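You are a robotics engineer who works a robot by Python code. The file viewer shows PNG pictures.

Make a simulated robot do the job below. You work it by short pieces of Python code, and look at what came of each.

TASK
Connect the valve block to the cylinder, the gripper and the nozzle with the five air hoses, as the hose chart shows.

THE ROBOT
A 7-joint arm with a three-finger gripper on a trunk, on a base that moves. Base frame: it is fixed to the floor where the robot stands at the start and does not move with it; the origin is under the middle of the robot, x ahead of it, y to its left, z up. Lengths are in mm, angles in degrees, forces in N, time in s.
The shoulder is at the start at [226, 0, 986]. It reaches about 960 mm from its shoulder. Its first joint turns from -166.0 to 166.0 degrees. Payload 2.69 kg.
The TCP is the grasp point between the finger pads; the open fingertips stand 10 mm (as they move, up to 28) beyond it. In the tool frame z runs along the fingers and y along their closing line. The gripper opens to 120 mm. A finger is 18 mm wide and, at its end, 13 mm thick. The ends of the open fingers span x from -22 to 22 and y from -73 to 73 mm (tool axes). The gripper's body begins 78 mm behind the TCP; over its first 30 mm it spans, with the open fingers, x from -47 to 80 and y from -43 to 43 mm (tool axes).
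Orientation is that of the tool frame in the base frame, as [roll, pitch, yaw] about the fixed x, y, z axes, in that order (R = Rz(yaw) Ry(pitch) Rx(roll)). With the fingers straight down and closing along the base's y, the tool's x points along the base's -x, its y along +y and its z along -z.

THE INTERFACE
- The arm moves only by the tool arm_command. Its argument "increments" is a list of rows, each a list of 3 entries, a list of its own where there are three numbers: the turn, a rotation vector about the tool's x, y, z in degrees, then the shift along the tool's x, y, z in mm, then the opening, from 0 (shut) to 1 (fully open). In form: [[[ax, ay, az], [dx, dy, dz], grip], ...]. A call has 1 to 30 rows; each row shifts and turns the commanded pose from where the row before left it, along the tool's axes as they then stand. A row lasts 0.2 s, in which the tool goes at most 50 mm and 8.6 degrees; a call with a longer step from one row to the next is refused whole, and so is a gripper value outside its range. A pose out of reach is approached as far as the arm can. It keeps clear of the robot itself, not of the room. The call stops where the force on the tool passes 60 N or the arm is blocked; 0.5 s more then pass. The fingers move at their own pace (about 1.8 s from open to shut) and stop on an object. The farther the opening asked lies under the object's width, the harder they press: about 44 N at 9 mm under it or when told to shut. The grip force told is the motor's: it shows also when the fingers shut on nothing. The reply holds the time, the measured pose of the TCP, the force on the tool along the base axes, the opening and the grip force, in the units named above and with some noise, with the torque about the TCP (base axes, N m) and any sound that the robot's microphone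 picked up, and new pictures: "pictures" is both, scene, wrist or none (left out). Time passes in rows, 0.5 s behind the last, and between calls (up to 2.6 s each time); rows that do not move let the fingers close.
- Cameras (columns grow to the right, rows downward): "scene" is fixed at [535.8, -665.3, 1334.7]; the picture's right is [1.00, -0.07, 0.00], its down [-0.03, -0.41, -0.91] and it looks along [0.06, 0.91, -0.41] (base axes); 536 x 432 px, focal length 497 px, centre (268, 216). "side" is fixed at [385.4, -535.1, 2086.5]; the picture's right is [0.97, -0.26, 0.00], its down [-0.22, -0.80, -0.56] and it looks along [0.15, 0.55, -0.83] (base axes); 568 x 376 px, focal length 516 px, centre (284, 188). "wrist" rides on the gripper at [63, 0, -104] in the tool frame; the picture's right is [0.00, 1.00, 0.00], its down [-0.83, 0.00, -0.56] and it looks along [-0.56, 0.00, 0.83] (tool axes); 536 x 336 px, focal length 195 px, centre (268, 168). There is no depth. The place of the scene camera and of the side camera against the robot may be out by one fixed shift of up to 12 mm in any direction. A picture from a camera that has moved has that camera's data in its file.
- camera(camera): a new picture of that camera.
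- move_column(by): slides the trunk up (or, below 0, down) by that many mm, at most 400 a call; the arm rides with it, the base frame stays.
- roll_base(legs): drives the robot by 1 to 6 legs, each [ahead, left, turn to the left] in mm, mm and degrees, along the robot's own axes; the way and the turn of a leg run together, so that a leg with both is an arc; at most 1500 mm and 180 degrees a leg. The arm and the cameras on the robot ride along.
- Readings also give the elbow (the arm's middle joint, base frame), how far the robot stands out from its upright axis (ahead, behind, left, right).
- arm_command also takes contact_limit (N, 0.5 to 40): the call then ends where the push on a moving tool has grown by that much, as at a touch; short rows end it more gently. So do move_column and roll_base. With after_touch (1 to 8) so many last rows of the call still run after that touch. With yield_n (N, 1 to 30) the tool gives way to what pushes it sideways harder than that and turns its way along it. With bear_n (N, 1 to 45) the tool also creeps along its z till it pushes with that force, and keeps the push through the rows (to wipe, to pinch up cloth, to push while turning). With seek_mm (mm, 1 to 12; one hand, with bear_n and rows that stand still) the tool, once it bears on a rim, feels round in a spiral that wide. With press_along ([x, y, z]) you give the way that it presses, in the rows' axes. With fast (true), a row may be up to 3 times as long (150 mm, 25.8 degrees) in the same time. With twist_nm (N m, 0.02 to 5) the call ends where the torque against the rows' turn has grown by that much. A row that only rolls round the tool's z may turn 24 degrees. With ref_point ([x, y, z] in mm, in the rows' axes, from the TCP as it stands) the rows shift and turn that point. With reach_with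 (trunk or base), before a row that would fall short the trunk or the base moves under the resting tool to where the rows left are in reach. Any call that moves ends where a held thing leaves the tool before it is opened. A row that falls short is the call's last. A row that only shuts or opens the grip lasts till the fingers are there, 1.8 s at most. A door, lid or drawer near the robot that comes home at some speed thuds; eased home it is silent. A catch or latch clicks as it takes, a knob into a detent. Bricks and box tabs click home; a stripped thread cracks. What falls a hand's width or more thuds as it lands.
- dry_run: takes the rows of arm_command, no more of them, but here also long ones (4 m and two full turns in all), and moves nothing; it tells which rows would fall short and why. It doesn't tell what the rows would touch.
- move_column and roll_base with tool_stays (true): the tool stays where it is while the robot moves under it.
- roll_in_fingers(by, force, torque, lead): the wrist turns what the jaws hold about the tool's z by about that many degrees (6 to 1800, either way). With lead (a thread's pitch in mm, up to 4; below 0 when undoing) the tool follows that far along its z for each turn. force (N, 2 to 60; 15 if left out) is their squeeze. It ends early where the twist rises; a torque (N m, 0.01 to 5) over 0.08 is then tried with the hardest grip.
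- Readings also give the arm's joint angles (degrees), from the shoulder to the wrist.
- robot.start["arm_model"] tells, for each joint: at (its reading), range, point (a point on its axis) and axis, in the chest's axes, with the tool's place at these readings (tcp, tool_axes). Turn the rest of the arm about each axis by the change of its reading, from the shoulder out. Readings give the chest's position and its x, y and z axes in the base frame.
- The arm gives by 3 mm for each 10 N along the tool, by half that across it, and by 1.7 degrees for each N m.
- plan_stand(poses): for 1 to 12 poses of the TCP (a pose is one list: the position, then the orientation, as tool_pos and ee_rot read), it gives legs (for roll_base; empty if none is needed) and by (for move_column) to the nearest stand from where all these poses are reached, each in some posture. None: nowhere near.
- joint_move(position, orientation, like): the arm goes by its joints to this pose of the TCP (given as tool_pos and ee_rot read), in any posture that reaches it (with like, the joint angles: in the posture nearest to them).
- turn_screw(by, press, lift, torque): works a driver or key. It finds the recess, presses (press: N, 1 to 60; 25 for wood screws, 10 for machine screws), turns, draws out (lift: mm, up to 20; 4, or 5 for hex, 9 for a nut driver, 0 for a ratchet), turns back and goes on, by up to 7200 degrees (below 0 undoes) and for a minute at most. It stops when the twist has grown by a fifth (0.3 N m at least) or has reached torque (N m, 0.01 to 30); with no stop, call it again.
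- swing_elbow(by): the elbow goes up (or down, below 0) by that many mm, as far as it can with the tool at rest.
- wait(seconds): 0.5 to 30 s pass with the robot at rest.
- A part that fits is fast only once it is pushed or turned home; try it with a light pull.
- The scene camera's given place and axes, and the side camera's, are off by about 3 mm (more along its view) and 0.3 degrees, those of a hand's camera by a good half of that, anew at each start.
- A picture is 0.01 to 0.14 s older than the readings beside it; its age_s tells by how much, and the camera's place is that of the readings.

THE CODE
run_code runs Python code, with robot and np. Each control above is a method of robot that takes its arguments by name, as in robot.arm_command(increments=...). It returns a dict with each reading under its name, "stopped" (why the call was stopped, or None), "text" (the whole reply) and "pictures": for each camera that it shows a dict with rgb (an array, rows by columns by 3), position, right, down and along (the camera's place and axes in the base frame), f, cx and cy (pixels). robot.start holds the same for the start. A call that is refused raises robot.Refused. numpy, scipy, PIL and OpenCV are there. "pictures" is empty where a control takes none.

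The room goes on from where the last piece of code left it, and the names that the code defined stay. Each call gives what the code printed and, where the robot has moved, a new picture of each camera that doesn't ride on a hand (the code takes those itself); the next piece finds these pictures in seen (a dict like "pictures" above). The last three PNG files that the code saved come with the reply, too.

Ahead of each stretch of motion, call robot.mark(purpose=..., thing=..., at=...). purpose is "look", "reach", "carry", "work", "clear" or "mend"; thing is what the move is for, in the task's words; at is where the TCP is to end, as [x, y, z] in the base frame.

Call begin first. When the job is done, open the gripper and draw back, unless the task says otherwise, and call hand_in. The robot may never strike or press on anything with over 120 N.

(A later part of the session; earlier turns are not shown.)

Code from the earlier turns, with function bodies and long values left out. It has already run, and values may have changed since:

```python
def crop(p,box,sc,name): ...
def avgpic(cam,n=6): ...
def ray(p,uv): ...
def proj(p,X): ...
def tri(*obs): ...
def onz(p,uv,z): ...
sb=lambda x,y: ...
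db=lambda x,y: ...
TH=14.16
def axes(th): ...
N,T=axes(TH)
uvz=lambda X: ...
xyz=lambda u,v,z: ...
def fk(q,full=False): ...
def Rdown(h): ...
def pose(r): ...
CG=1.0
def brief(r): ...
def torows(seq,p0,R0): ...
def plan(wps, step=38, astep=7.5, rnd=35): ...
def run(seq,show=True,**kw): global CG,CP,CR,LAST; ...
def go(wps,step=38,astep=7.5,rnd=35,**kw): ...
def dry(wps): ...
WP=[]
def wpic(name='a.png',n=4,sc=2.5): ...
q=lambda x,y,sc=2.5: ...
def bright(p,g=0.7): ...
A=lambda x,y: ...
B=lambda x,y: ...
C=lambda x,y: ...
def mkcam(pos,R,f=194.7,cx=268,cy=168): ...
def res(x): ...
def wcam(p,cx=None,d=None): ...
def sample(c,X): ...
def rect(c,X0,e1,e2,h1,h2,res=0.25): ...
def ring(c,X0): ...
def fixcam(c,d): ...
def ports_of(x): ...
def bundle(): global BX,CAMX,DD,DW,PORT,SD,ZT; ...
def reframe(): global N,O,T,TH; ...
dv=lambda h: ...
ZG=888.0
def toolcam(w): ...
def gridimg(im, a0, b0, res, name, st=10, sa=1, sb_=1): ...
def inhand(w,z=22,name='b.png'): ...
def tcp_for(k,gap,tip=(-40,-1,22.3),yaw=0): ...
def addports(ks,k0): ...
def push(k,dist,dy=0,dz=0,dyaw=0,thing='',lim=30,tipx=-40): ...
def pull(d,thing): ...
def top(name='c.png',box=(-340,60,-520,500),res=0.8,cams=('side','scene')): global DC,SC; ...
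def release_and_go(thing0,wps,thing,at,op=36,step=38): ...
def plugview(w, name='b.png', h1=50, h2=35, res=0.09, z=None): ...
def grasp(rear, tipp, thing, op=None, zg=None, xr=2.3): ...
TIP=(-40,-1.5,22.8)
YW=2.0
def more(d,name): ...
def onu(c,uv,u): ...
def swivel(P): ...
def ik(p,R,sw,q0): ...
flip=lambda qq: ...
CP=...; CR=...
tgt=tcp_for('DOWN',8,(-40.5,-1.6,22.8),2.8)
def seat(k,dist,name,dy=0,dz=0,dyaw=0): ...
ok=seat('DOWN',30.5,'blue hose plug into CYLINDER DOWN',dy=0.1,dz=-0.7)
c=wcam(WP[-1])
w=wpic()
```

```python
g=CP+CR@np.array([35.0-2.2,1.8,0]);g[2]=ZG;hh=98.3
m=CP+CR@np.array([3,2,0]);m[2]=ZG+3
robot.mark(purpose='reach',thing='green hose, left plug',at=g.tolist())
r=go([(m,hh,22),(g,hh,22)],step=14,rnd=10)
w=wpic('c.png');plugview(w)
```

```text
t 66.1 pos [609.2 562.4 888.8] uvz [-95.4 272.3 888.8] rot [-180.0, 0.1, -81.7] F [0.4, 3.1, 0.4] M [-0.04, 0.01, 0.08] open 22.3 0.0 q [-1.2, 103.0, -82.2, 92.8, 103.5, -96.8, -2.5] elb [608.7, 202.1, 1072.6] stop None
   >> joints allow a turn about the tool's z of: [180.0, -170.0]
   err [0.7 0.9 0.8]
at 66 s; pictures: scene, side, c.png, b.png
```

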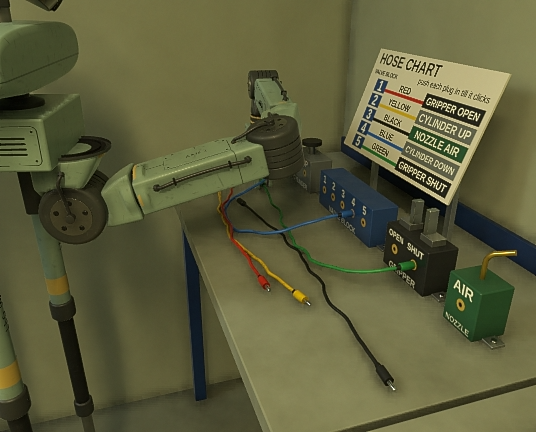

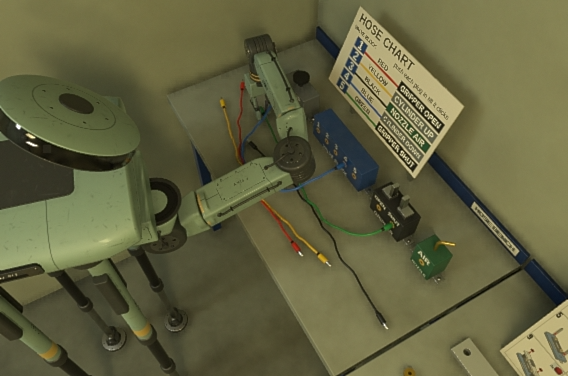

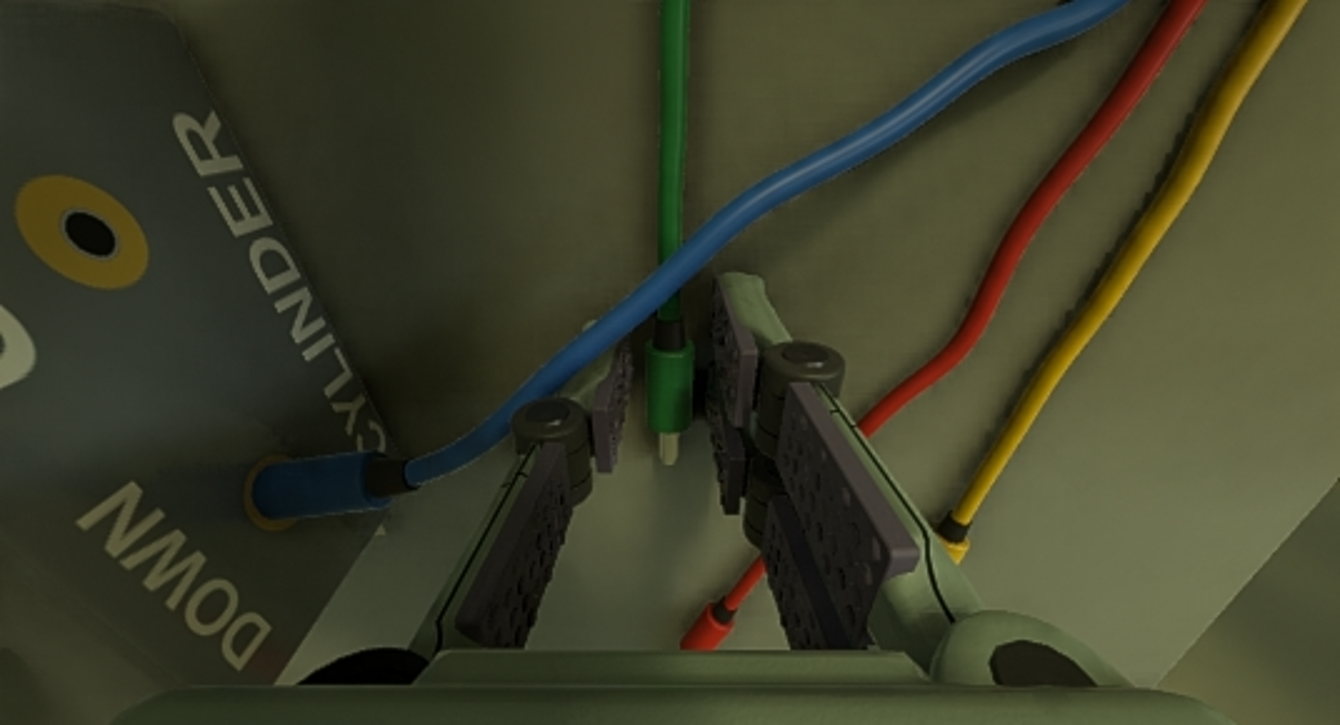

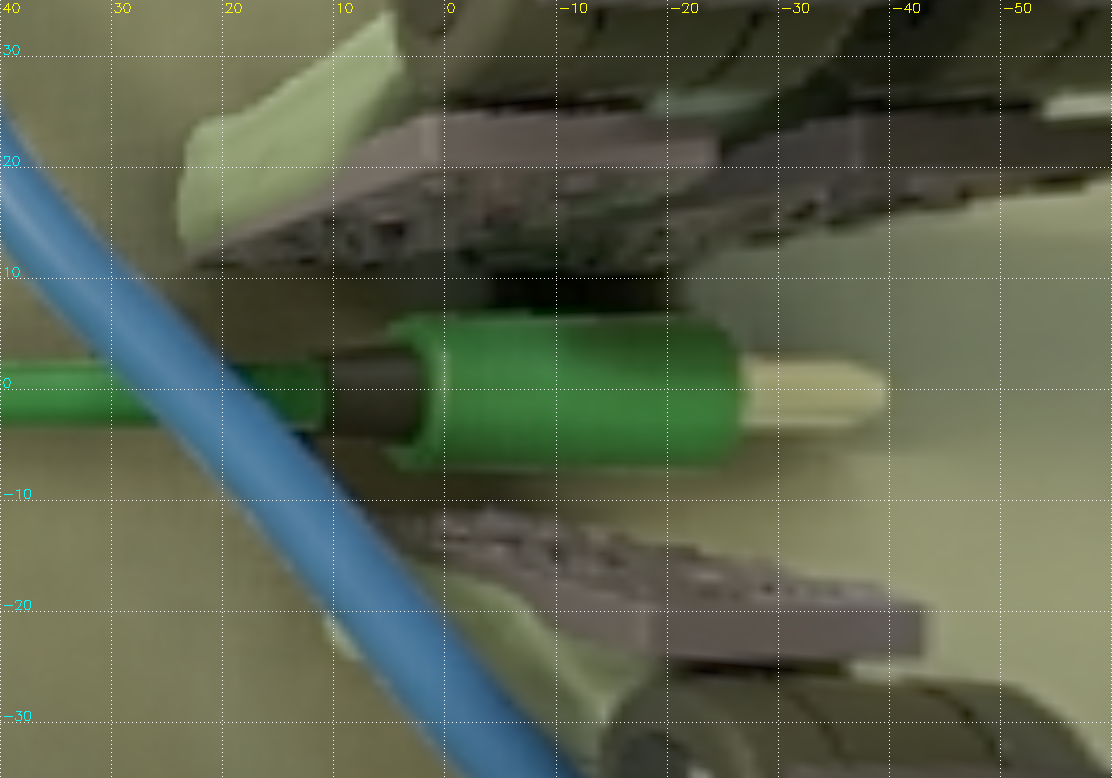

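```python
g=CP+CR@np.array([1.2,-0.2,0])
r=run([(g,CR,CG),(g,CR,0.0)])
w=wpic(None);inhand(w,22.7,'b.png')
def sweep_pt(vA,phi,zb,d,h,sgn=1):
    R=np.sqrt(d*d-(zb-903)**2);a=np.radians(phi)
    return (xyz(-34-R*np.sin(a),vA+sgn*R*np.cos(a),zb+22.7)+10*dv(h),h,None)
SW=[sweep_pt(-275,10,885,560,104),sweep_pt(-275,16,925,570,112),sweep_pt(-275,24,968,573,118),sweep_pt(-275,33,1005,575,122),sweep_pt(-275,41,1025,576,122)]
for p,h,_ in SW:print(p,uvz(p))
dry(SW+[(xyz(-230,-30,1040),60,None),(xyz(-90,-96,960),17,None),(xyz(-48,-96,926),17,None)])
```

```text
t 67.4 pos [608.6 560.3 887.6] uvz [-96.5 270.4 887.6] rot [179.9, 0.2, -81.6] F [-0.5, 2.4, 0.1] M [-0.01, -0.03, 0.02] open 13.4 41.3 q [-1.0, 103.0, -82.1, 93.1, 103.5, -96.9, -2.6] elb [609.1, 202.1, 1068.8] stop None
   >> joints allow a turn about the tool's z of: [180.0, -170.0]
   err [-0.3 -0.  -0.4]
[571.1 567.2 907.7] [-131.2  286.2  907.7]
[512.7 548.6 947.7] [-192.4  282.4  947.7]
[446.  503.5 990.7] [-268.   254.8  990.7]
[ 382.2  440.4 1027.7] [-345.3  209.1 1027.7]
[ 335.   377.3 1047.7] [-406.4  159.4 1047.7]
every row is in reach
at 67 s; pictures: scene, side, b.png
```

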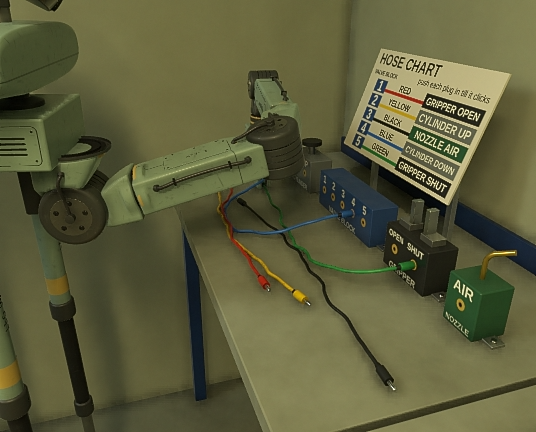

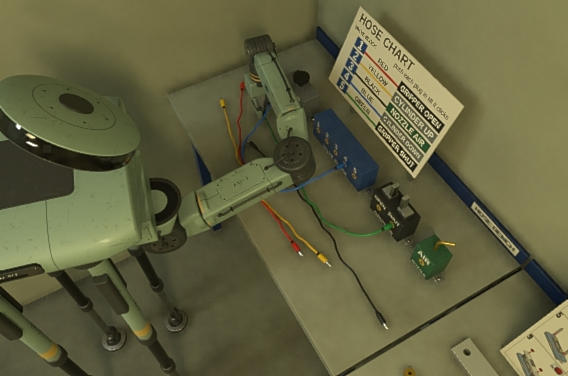

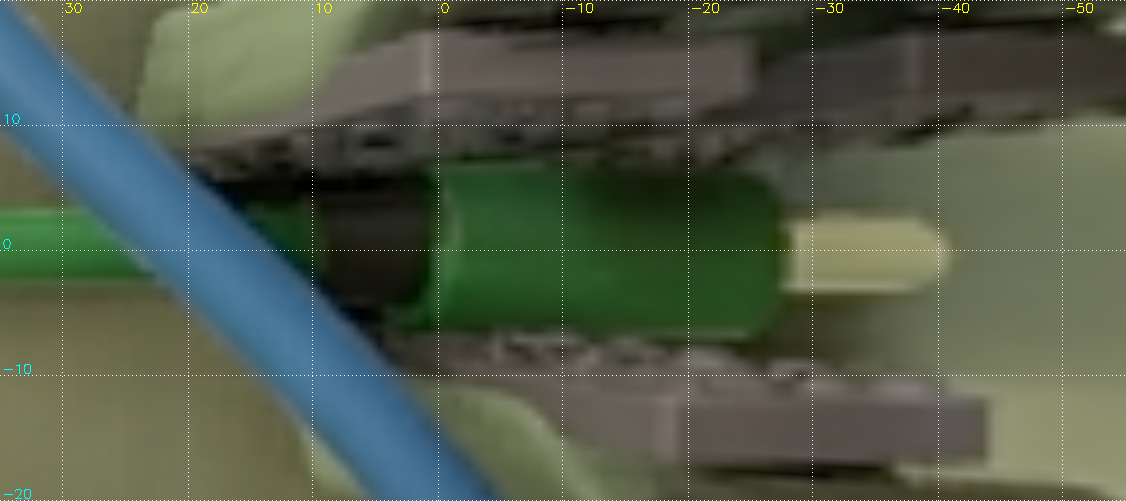

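```python
tgt=tcp_for('5',8,(-40,-1.2,22.7),1.8)
robot.mark(purpose='carry',thing='green hose, plug for valve port 5, round the blue loop',at=tgt.tolist())
r=go(SW[:3],step=24)
if np.linalg.norm(r['ft_force'])<6:
    p=robot.camera(camera='scene')['pictures']['scene'];crop(p,(130,100,470,340),3.5,'a.png')
    r=go(SW[3:],step=24)
p=avgpic('scene',3);crop(p,(100,80,440,340),3.5,'b.png')
p=avgpic('side',3);crop(p,(120,40,440,300),3.5,'c.png')
```

```text
t 70.0 pos [447.1 502.9 990.5] uvz [-267.1  254.   990.5] rot [180.0, -0.1, -62.1] F [0.8, -0.5, 0.2] M [0.03, 0.01, -0.01] open 13.4 43.7 q [0.7, 110.6, -65.0, 112.7, 119.4, -103.3, 2.2] elb [592.8, 185.1, 1128.1] stop None
   >> joints allow a turn about the tool's z of: [170.0, -180.0]
   err [ 1.1 -0.6 -0.2]
t 72.4 pos [ 333.8  376.6 1047.1] uvz [-407.7  159.  1047.1] rot [-179.8, -0.1, -58.0] F [-0.2, -0.3, 0.3] M [0.03, -0.02, 0.01] open 13.4 43.0 q [8.9, 115.4, -41.8, 128.9, 141.4, -105.0, 16.7] elb [574.1, 136.6, 1164.6] stop None
   >> joints allow a turn about the tool's z of: [160.0, -200.0]
   err [-1.2 -0.7 -0.6]
at 73 s; pictures: scene, side, a.png, b.png, c.png
```

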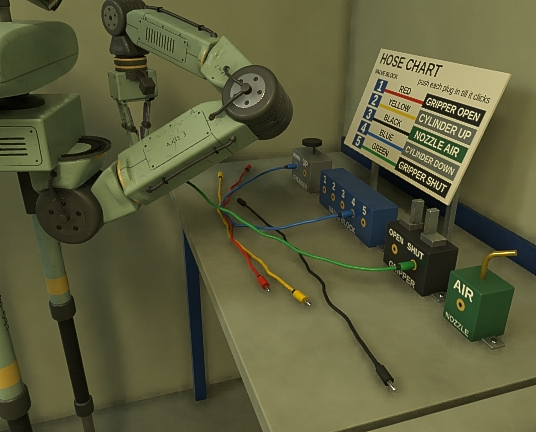

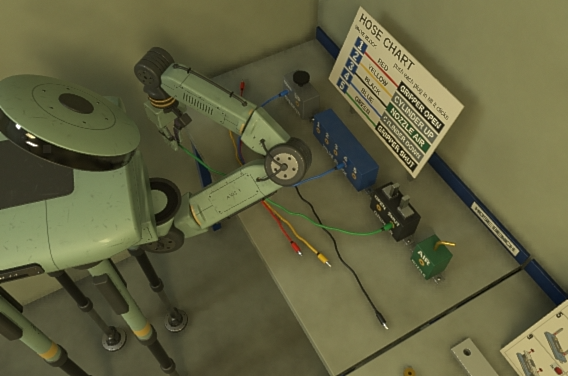

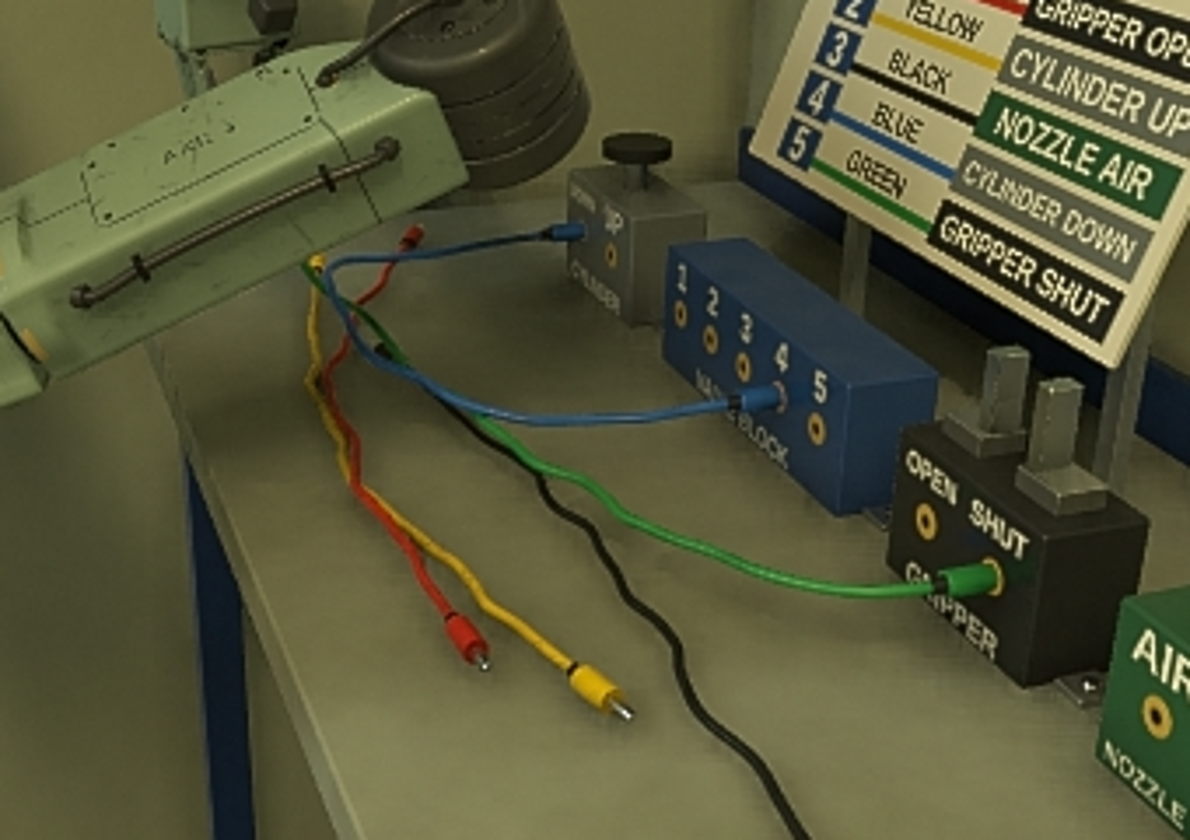

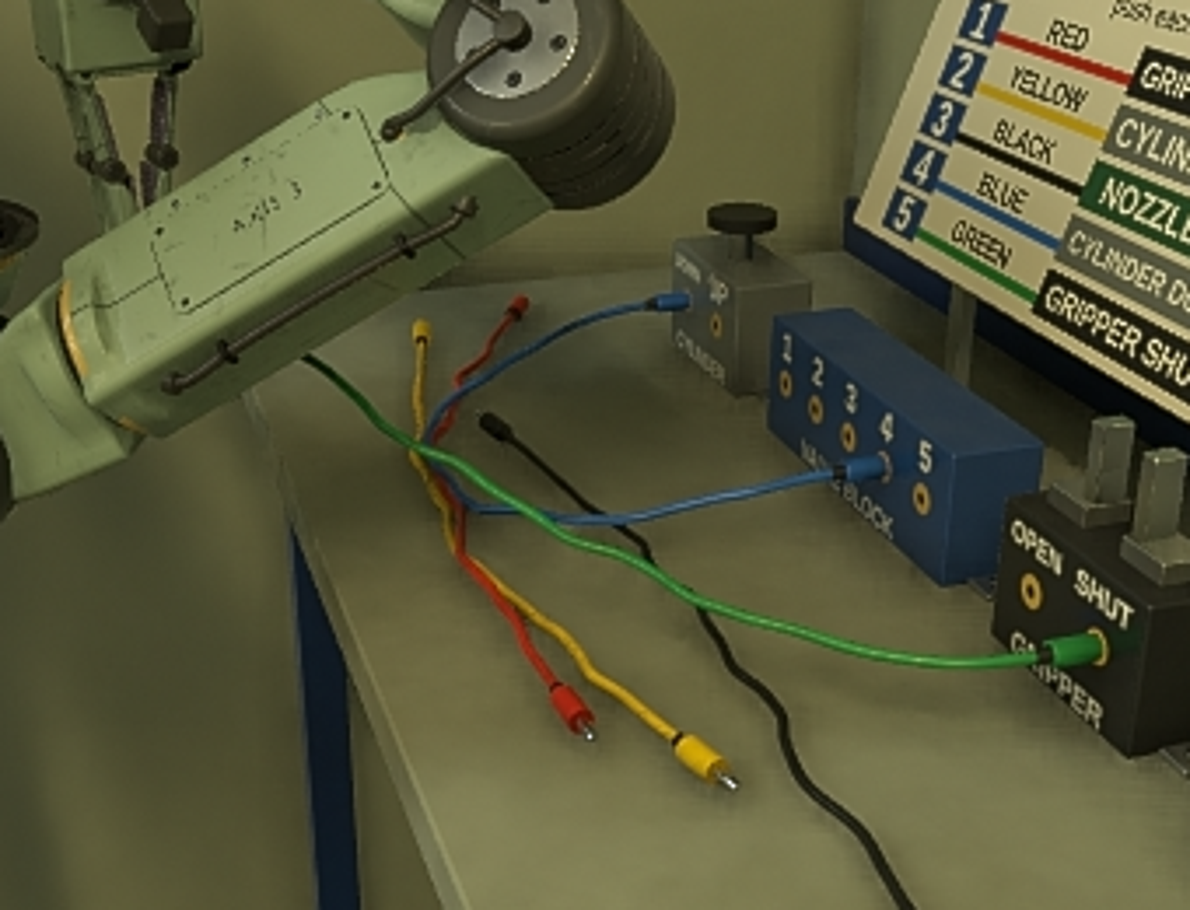

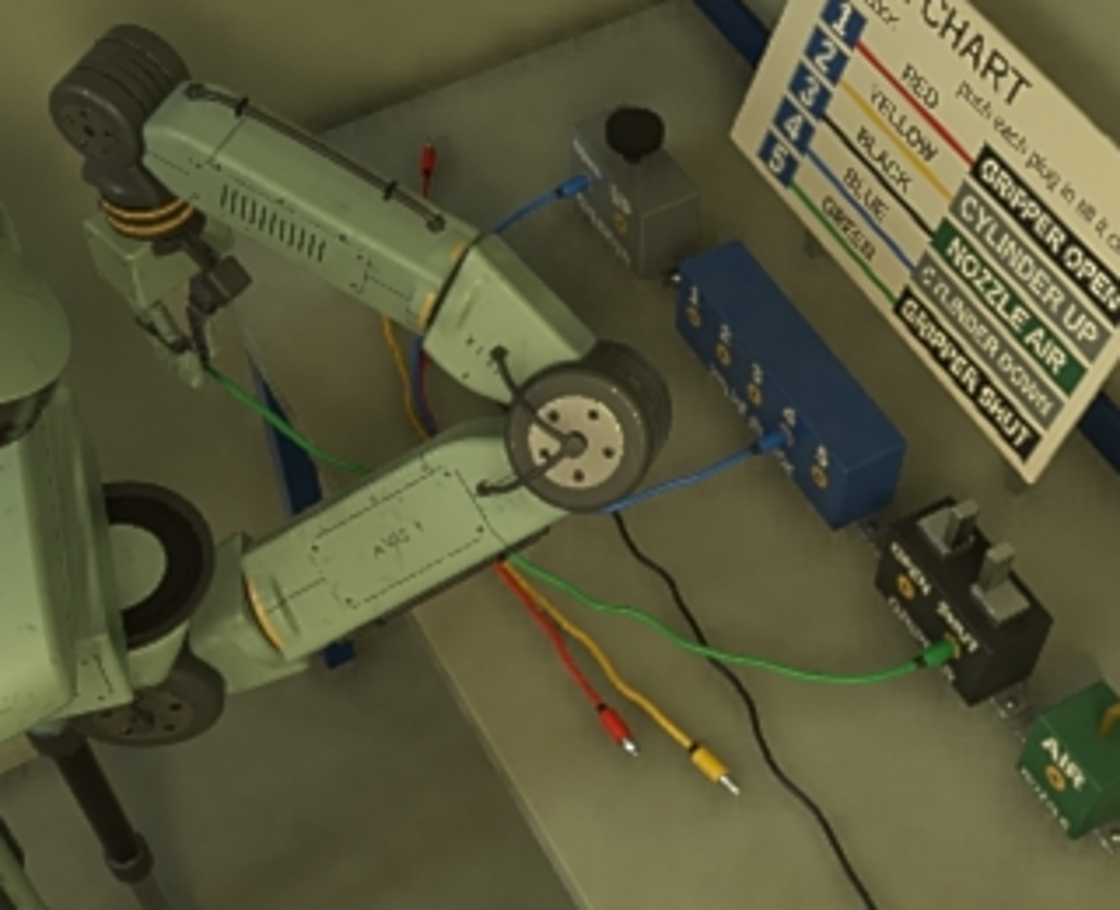

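```python
robot.mark(purpose='carry',thing='green hose, plug for valve port 5',at=tgt.tolist())
wp=[(xyz(-255,110,1015),62,None),(xyz(-115,25,975),18,None),(xyz(-62,-92,958),16,None),(tgt,TH+1.8,None)]
dry(wp)
go(wp,step=28,rnd=45)
w=wpic();inhand(w,22.7)
h=addports(['5','2','1','OPEN'],'5');top()
```

```text
every row is in reach
t 77.3 pos [745.1 217.8 924.9] uvz [-47.3 -95.  924.9] rot [-179.9, -0.2, -164.0] F [0.7, 0.4, -0.1] M [-0.02, 0.03, -0.01] open 13.4 43.4 q [45.8, 105.9, -77.5, 99.7, 108.1, -99.4, 41.2] elb [522.6, -61.5, 1094.3] stop None
   >> joints allow a turn about the tool's z of: [130.0, -210.0]
   err [ 0.4  1.2 -0.9]
5 [0.  1.7 0.1] [8.9 3.9 0.7] True
2 [ 0.   1.  -0.2] [9.  3.8 0.9] True
1 [-0.   1.  -0.3] [9.  3.8 1. ] True
OPEN [0.  2.9 0.4] [9.  3.9 0.8] True
ports [14.08, 0.1, 902.98, 250.14, 0.13, -244.84, -400.04, 47.96] zt 858.45 cam [62.32, -0.53, -102.36, 0.07, -0.15, -0.01, 27.73, 9.92] 
sig [0.06, 0.3, 0.54, 0.43, 0.27, 0.32, 0.43, 0.09, 0.8, 0.26, 0.21, 0.45, 0.07, 0.12, 0.06, 0.52, 0.4] rms 0.5293266376360406 [-1.2 -0.7 -7.9 -0.2 -0.2 -0.1] [ -1.5   2.8 -11.5  -0.    0.1  -0.1]
[[ 0.  -0.   0.   0.  -0.  -0. ]
 [ 0.  -0.  -0.  -0.   0.   0. ]
 [-0.   0.  -0.   0.  -0.   0. ]
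 [-0.2 -1.5  0.5 -0.  -0.  -0.1]]
hole in tool [-48.08, -0.9, 22.31] true-cmd [ 0.2 -0.3 -0.4]
at 78 s; pictures: scene, side, a.png, b.png, c.png
```

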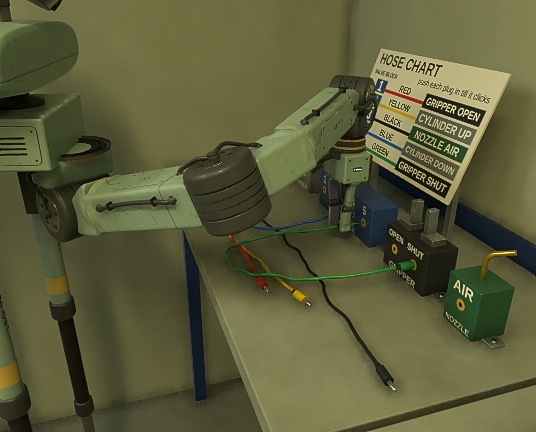

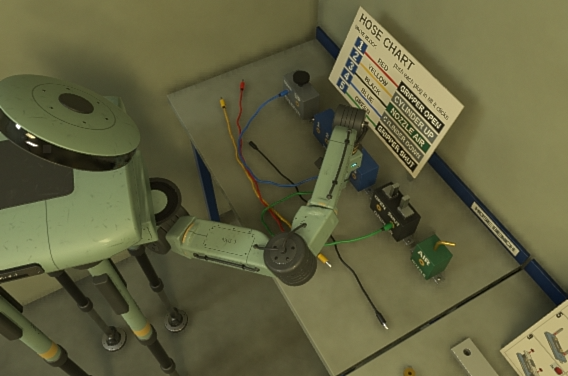

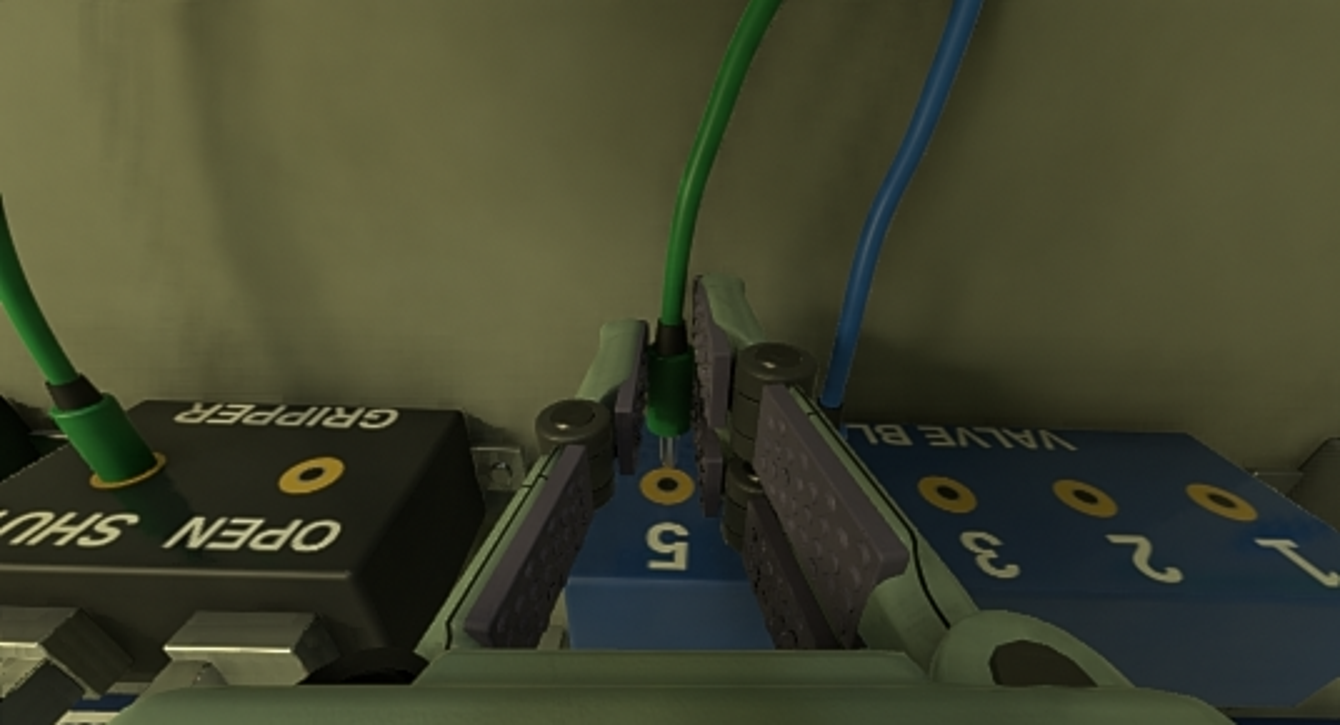

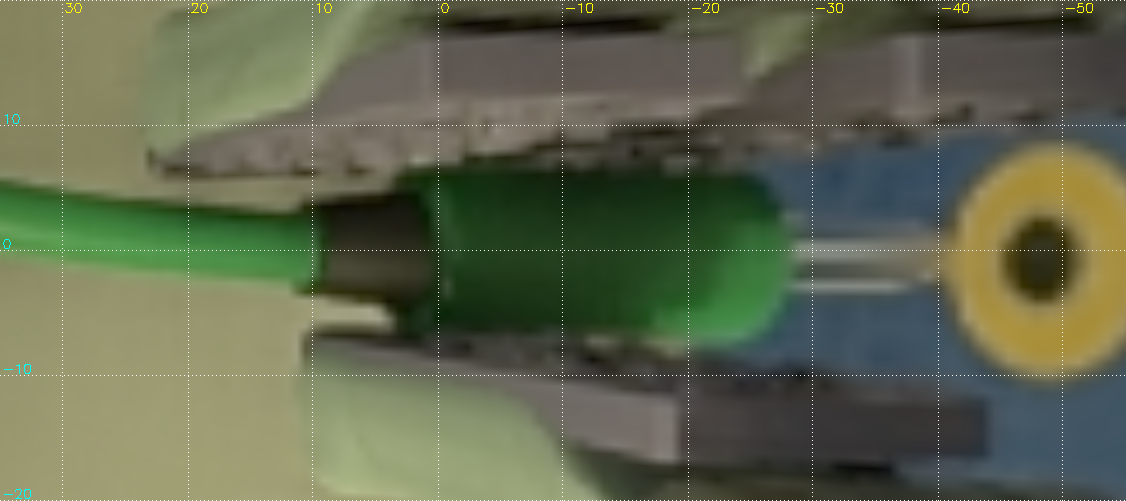

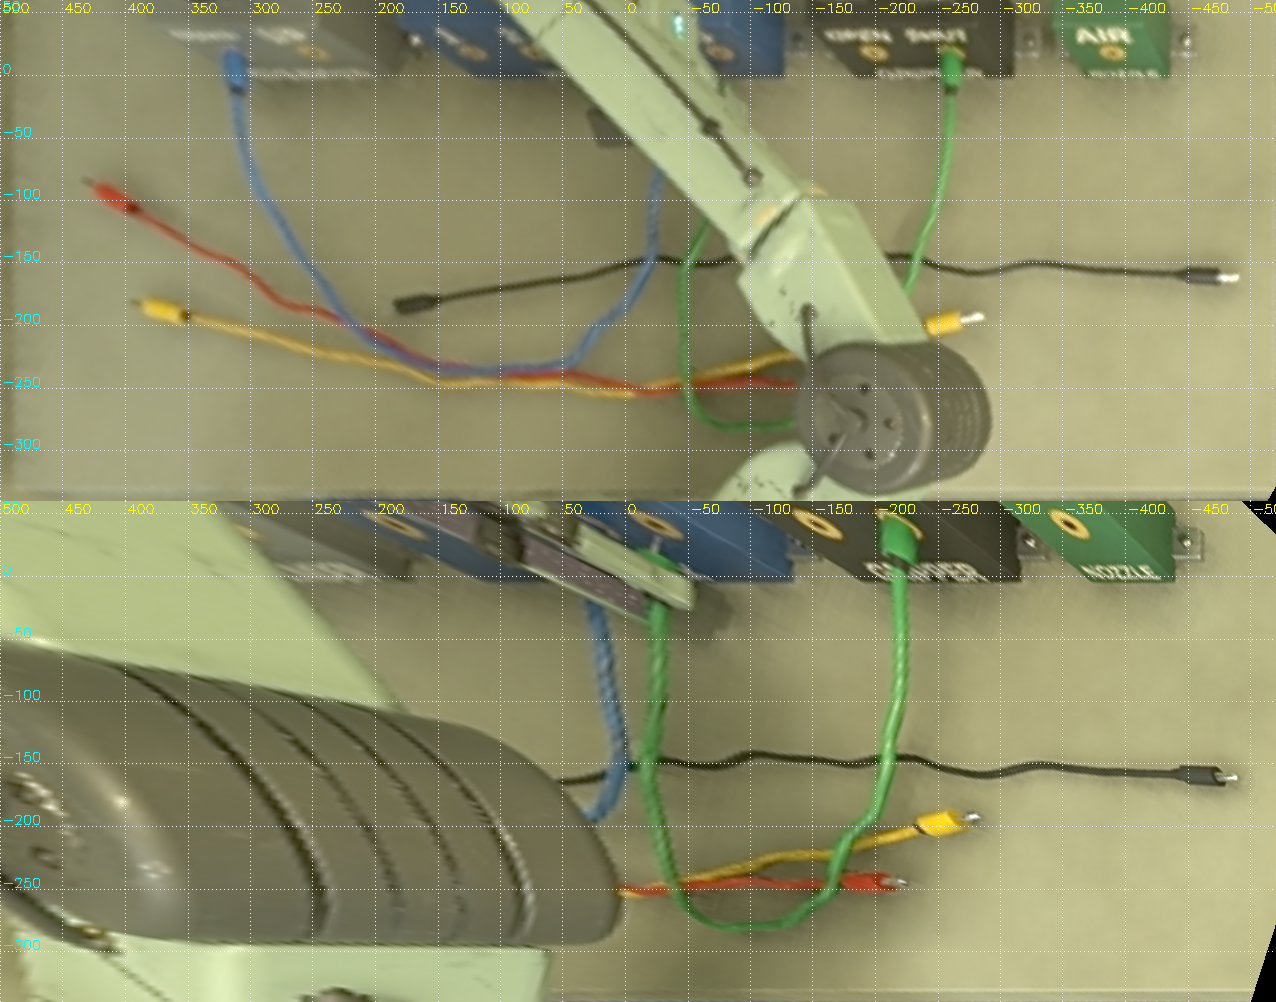

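```python
def seat(k,dist,name,dy=0,dz=0,dyaw=0):
    r=push(k,dist,dy=dy,dz=dz,dyaw=dyaw,thing=name)
    F=-np.array(r['ft_force'])@N
    if ('snap' in r['text'] or 'click' in r['text']) and not r['stopped']:
        r=pull(max(F,0)*0.36+3.0,'light pull: '+name);Fp=np.array(r['ft_force'])@N;print('push',F,'pull',Fp);return Fp>3
    return False
ok=seat('5',30,'green hose plug into valve port 5',dy=0.4,dz=-0.2);print(ok)
w=wpic();inhand(w,23);top()
```

```text
t 80.1 pos [770.3 221.8 926.5] uvz [-22.  -97.4 926.5] rot [-179.8, -0.8, -164.2] F [-16.3, -5.8, 1.3] M [-0.07, 0.28, -0.04] open 13.5 44.0 q [41.9, 106.3, -79.4, 93.4, 107.6, -100.0, 38.5] elb [539.1, -42.3, 1093.7] stop None
   >> joints allow a turn about the tool's z of: [140.0, -210.0]
   >> heard: snap
   err [-3.4 -2.5  0.5]
t 80.8 pos [768.9 223.4 926. ] uvz [-23.  -95.5 926. ] rot [-179.7, 0.5, -164.4] F [10.1, -0.5, 1.6] M [0.0, -0.24, -0.1] open 13.5 44.2 q [43.0, 106.2, -78.8, 95.2, 106.9, -99.0, 39.5] elb [538.9, -47.6, 1092.5] stop None
   >> joints allow a turn about the tool's z of: [140.0, -210.0]
   err [ 4.2  1.4 -0. ]
push 17.221162918209114 pull 9.67517442423163
True
at 81 s; pictures: scene, side, a.png, b.png, c.png
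```

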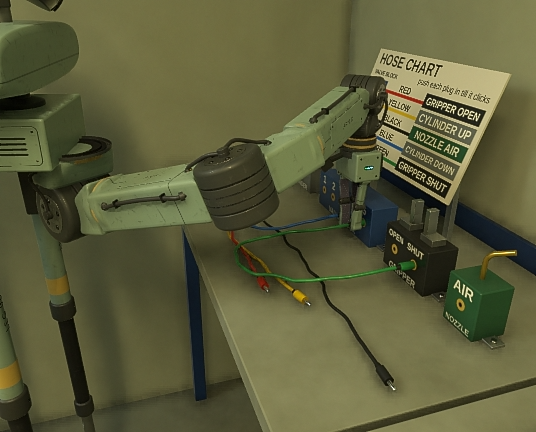

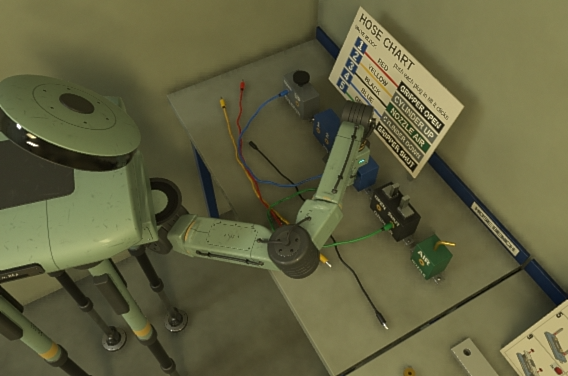

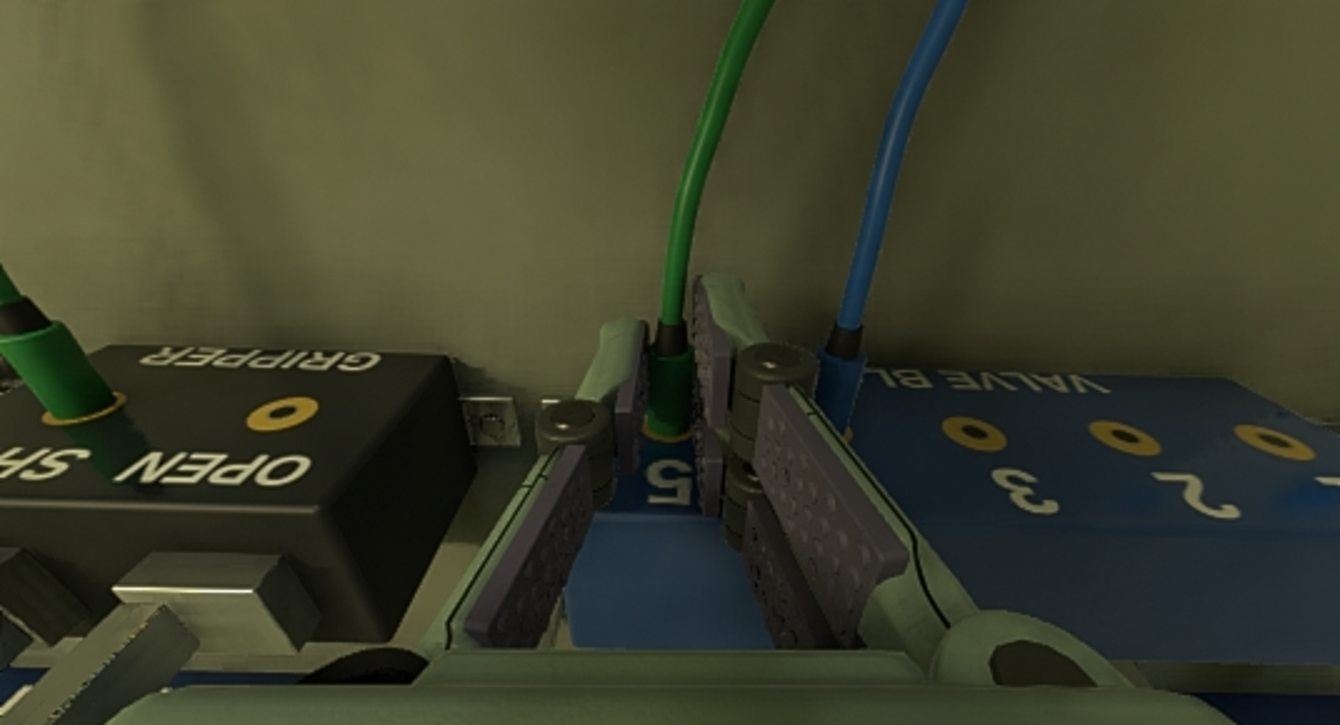

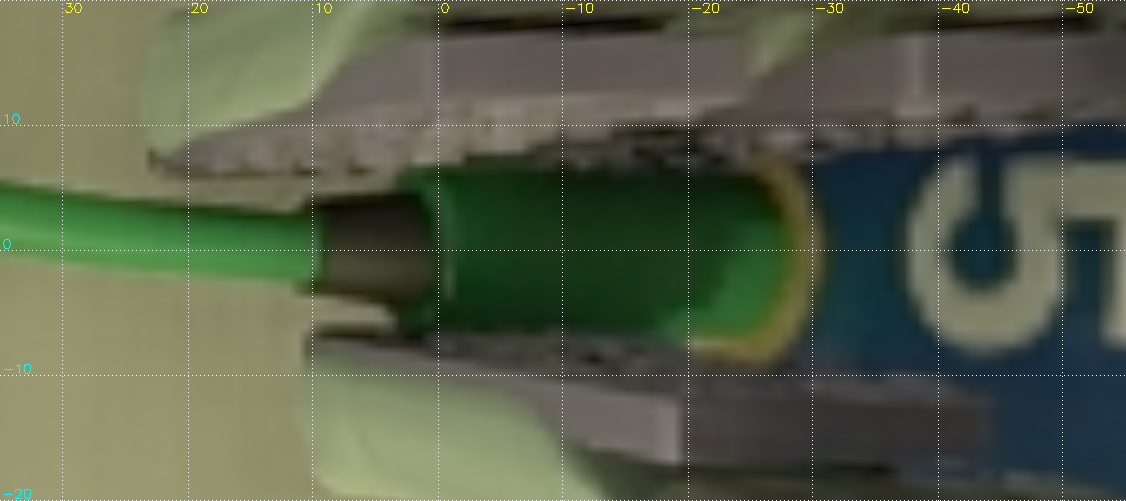

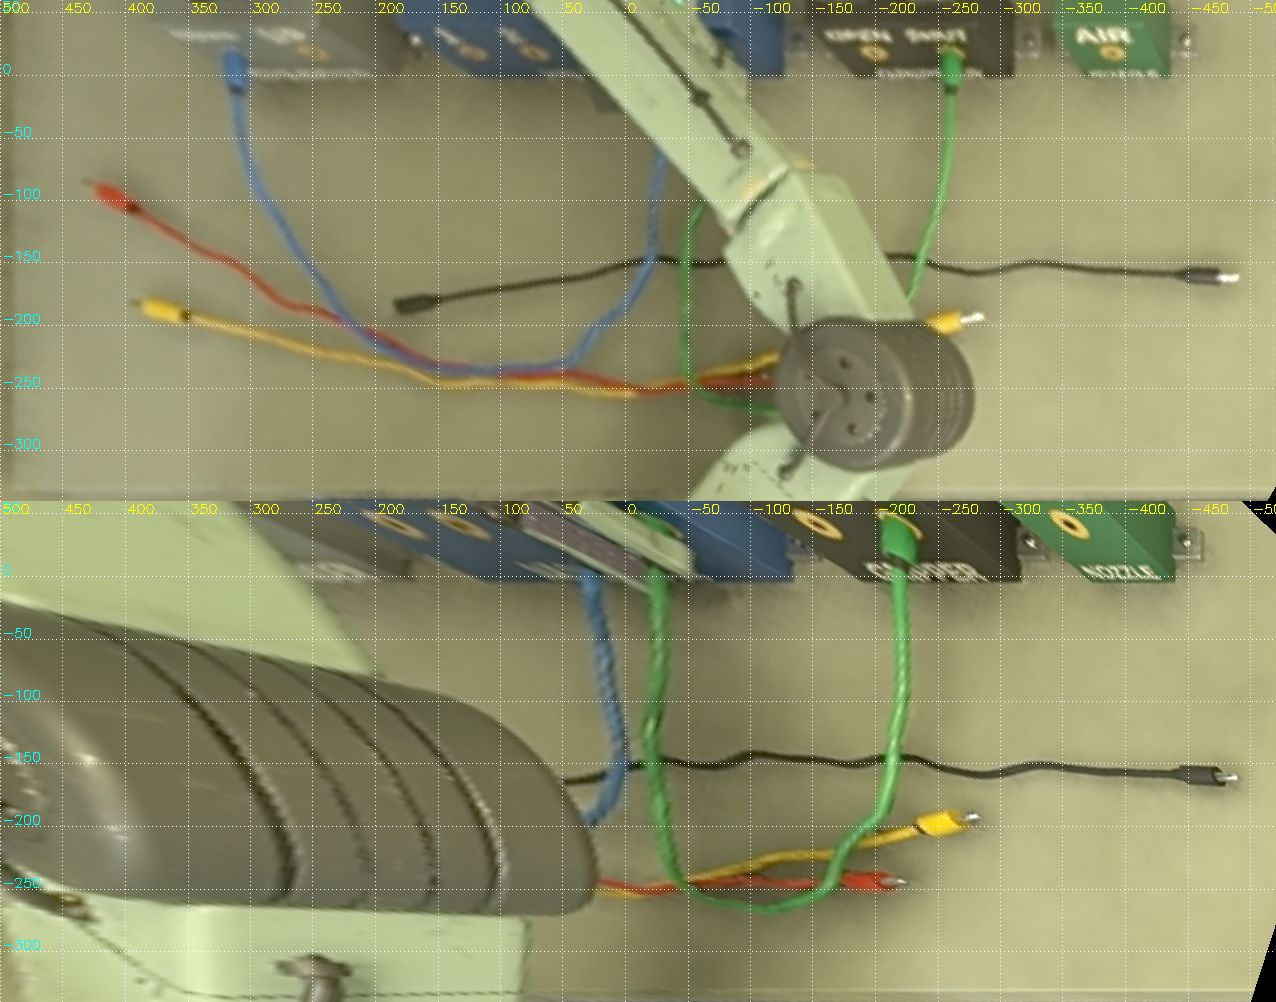

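```python
release_and_go('green hose',[(xyz(-85,-300,962),-35,32),(xyz(-160,-449,922),-77,32)],'black hose, right plug',xyz(-160,-449,ZG),op=26)
w=wpic();plugview(w)
```

```text
t 86.6 pos [ 722.1 -152.9  921.5] uvz [-159.9 -449.1  921.5] rot [-179.9, 0.0, 103.1] F [-0.5, 0.2, -0.6] M [0.04, 0.01, -0.02] open 32.3 0.1 q [78.1, 107.7, -83.8, 83.8, 106.9, -97.9, 84.8] elb [365.7, -168.6, 1098.9] stop None
   >> joints allow a turn about the tool's z of: [90.0, -250.0]
   err [ 0.1 -0.1 -0.5]
at 87 s; pictures: scene, side, a.png, b.png
```

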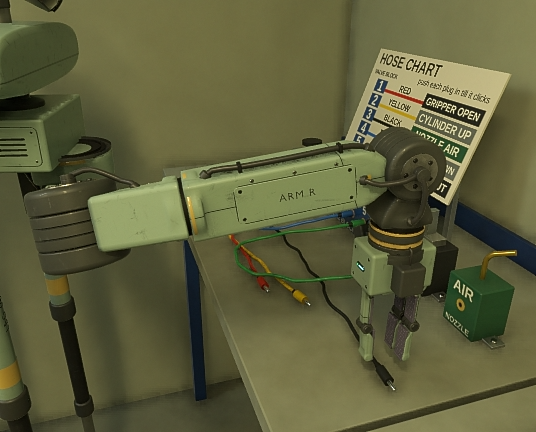

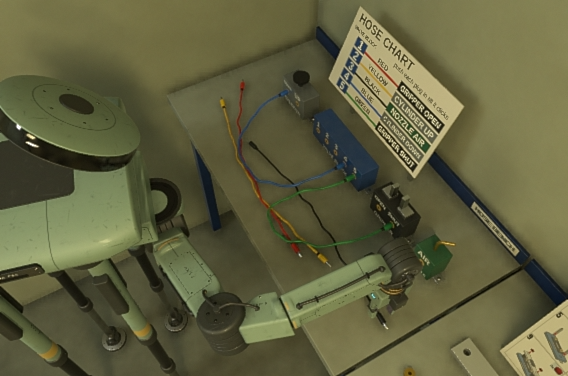

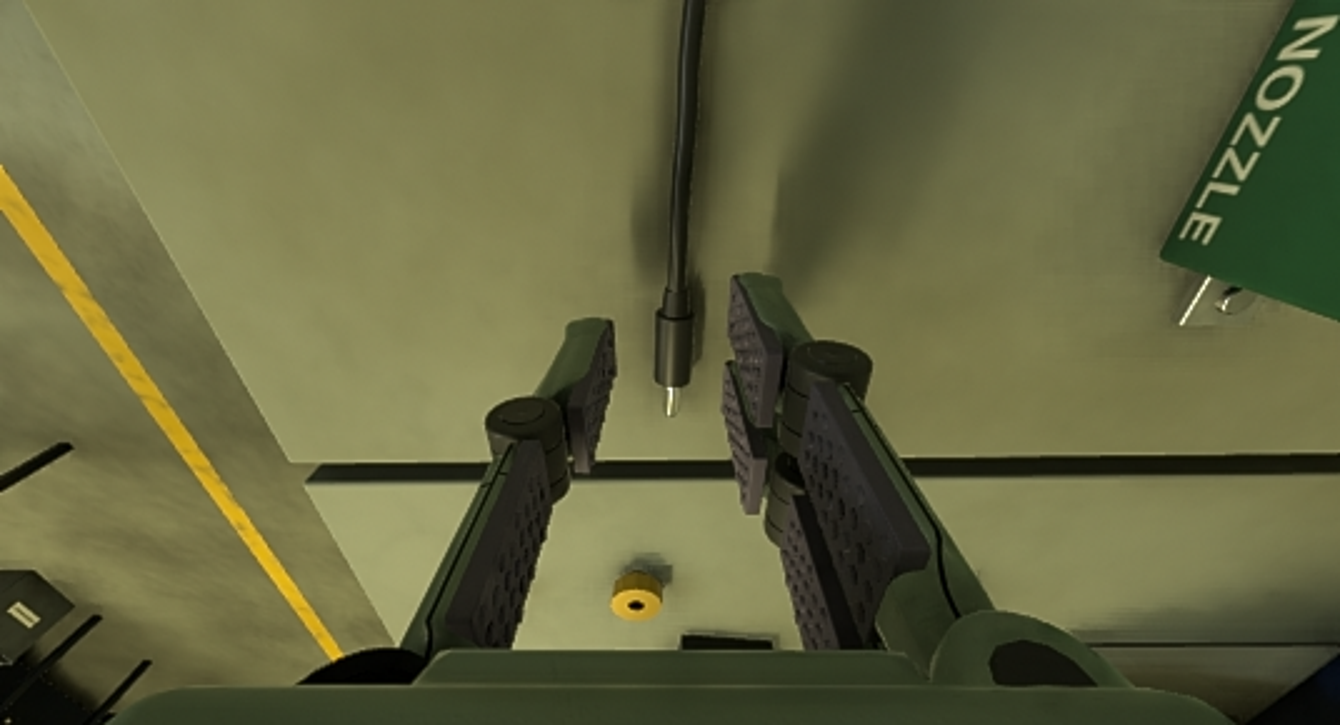

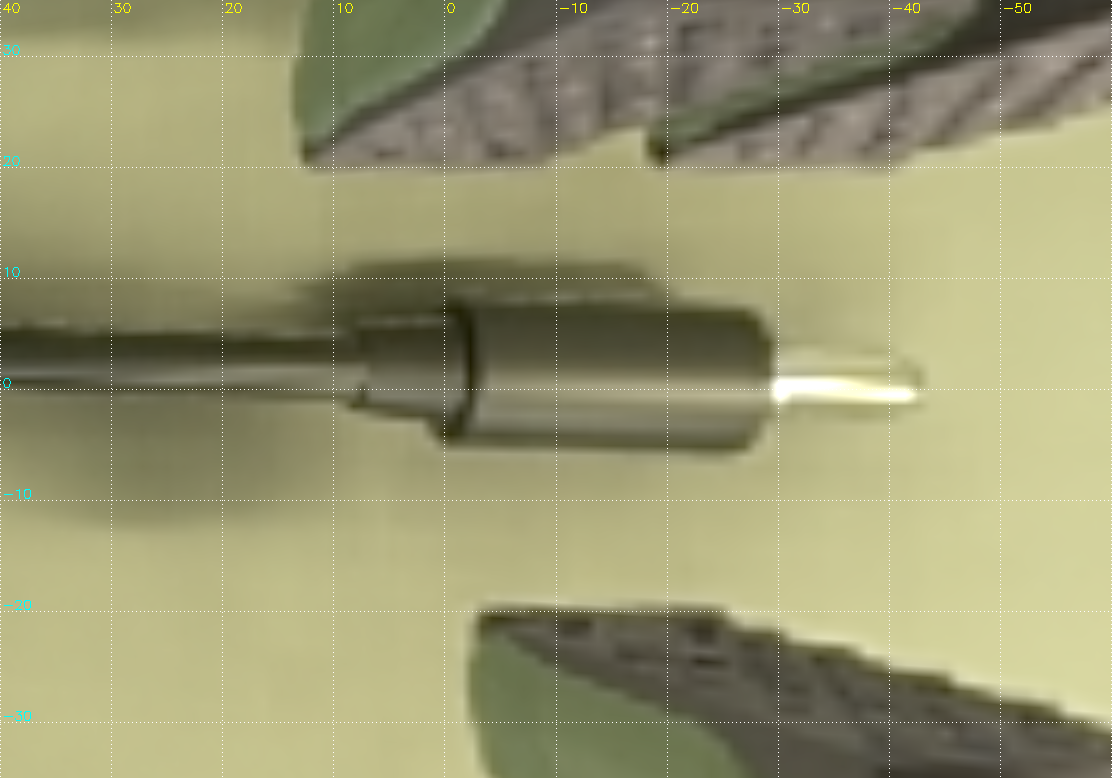

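```python
r=grasp((0.0,1.6),(-40,0.5),'black hose, right plug',xr=2.0)
w=wpic(None);inhand(w,22.7,'c.png')
if 12.5<r['opening']<16.5:
    tgt=tcp_for('AIR',8,TIP,YW)
    robot.mark(purpose='carry',thing='black hose, plug for NOZZLE AIR',at=tgt.tolist())
    go([(xyz(-150,-452,912),-68,None),(xyz(-92,-435,928),-15,None),(tgt,TH+YW,None)],step=30)
    w=wpic();inhand(w,22.8)
    h=addports(['AIR'],'AIR')
```

```text
t 88.6 pos [ 723.8 -154.4  888. ] uvz [-158.6 -451.   888. ] rot [-179.9, -0.2, 101.5] F [0.1, 0.4, -0.4] M [0.03, 0.0, -0.01] open 14.1 36.6 q [78.3, 104.8, -85.5, 85.3, 104.5, -95.7, 86.8] elb [366.6, -171.8, 1077.9] stop None
   >> joints allow a turn about the tool's z of: [80.0, -260.0]
   err [-0.1  0.   0. ]
t 92.1 pos [819.7 -79.4 925.9] uvz [ -47.3 -401.5  925.9] rot [179.9, 0.2, -164.0] F [0.4, 0.0, -0.3] M [0.01, -0.01, -0.02] open 14.1 43.8 q [59.2, 103.8, -81.5, 69.6, 100.4, -102.5, -3.4] elb [470.6, -119.1, 1076.6] stop None
   >> joints allow a turn about the tool's z of: [180.0, -160.0]
   err [ 1.  -1.3  0.1]
AIR [ 0.  -1.2  1.4] [9.  3.8 0.8] True
ports [14.11, 0.15, 902.89, 250.11, 0.03, -245.14, -400.6, 47.98] zt 858.35 cam [62.28, -0.51, -102.35, 0.08, -0.14, -0.02, 27.71, 9.92] 
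sig [0.05, 0.3, 0.53, 0.43, 0.27, 0.3, 0.36, 0.09, 0.79, 0.26, 0.21, 0.44, 0.07, 0.12, 0.06, 0.52, 0.4] rms 0.5264495011288413 [-1.1 -1.9 -7.  -0.2 -0.2 -0.1] [ -1.5   2.1 -10.5  -0.1   0.1  -0. ]
[[-0.  -0.   0.   0.   0.   0. ]
 [ 0.  -0.  -0.  -0.   0.   0. ]
 [ 0.  -0.   0.   0.  -0.   0. ]
 [-0.6  0.5 -0.3  0.   0.   0. ]]
hole in tool [-48.1, -1.38, 22.8] true-cmd [ 0.4 -0.8 -0.2]
at 92 s; pictures: scene, side, c.png, a.png, b.png
```

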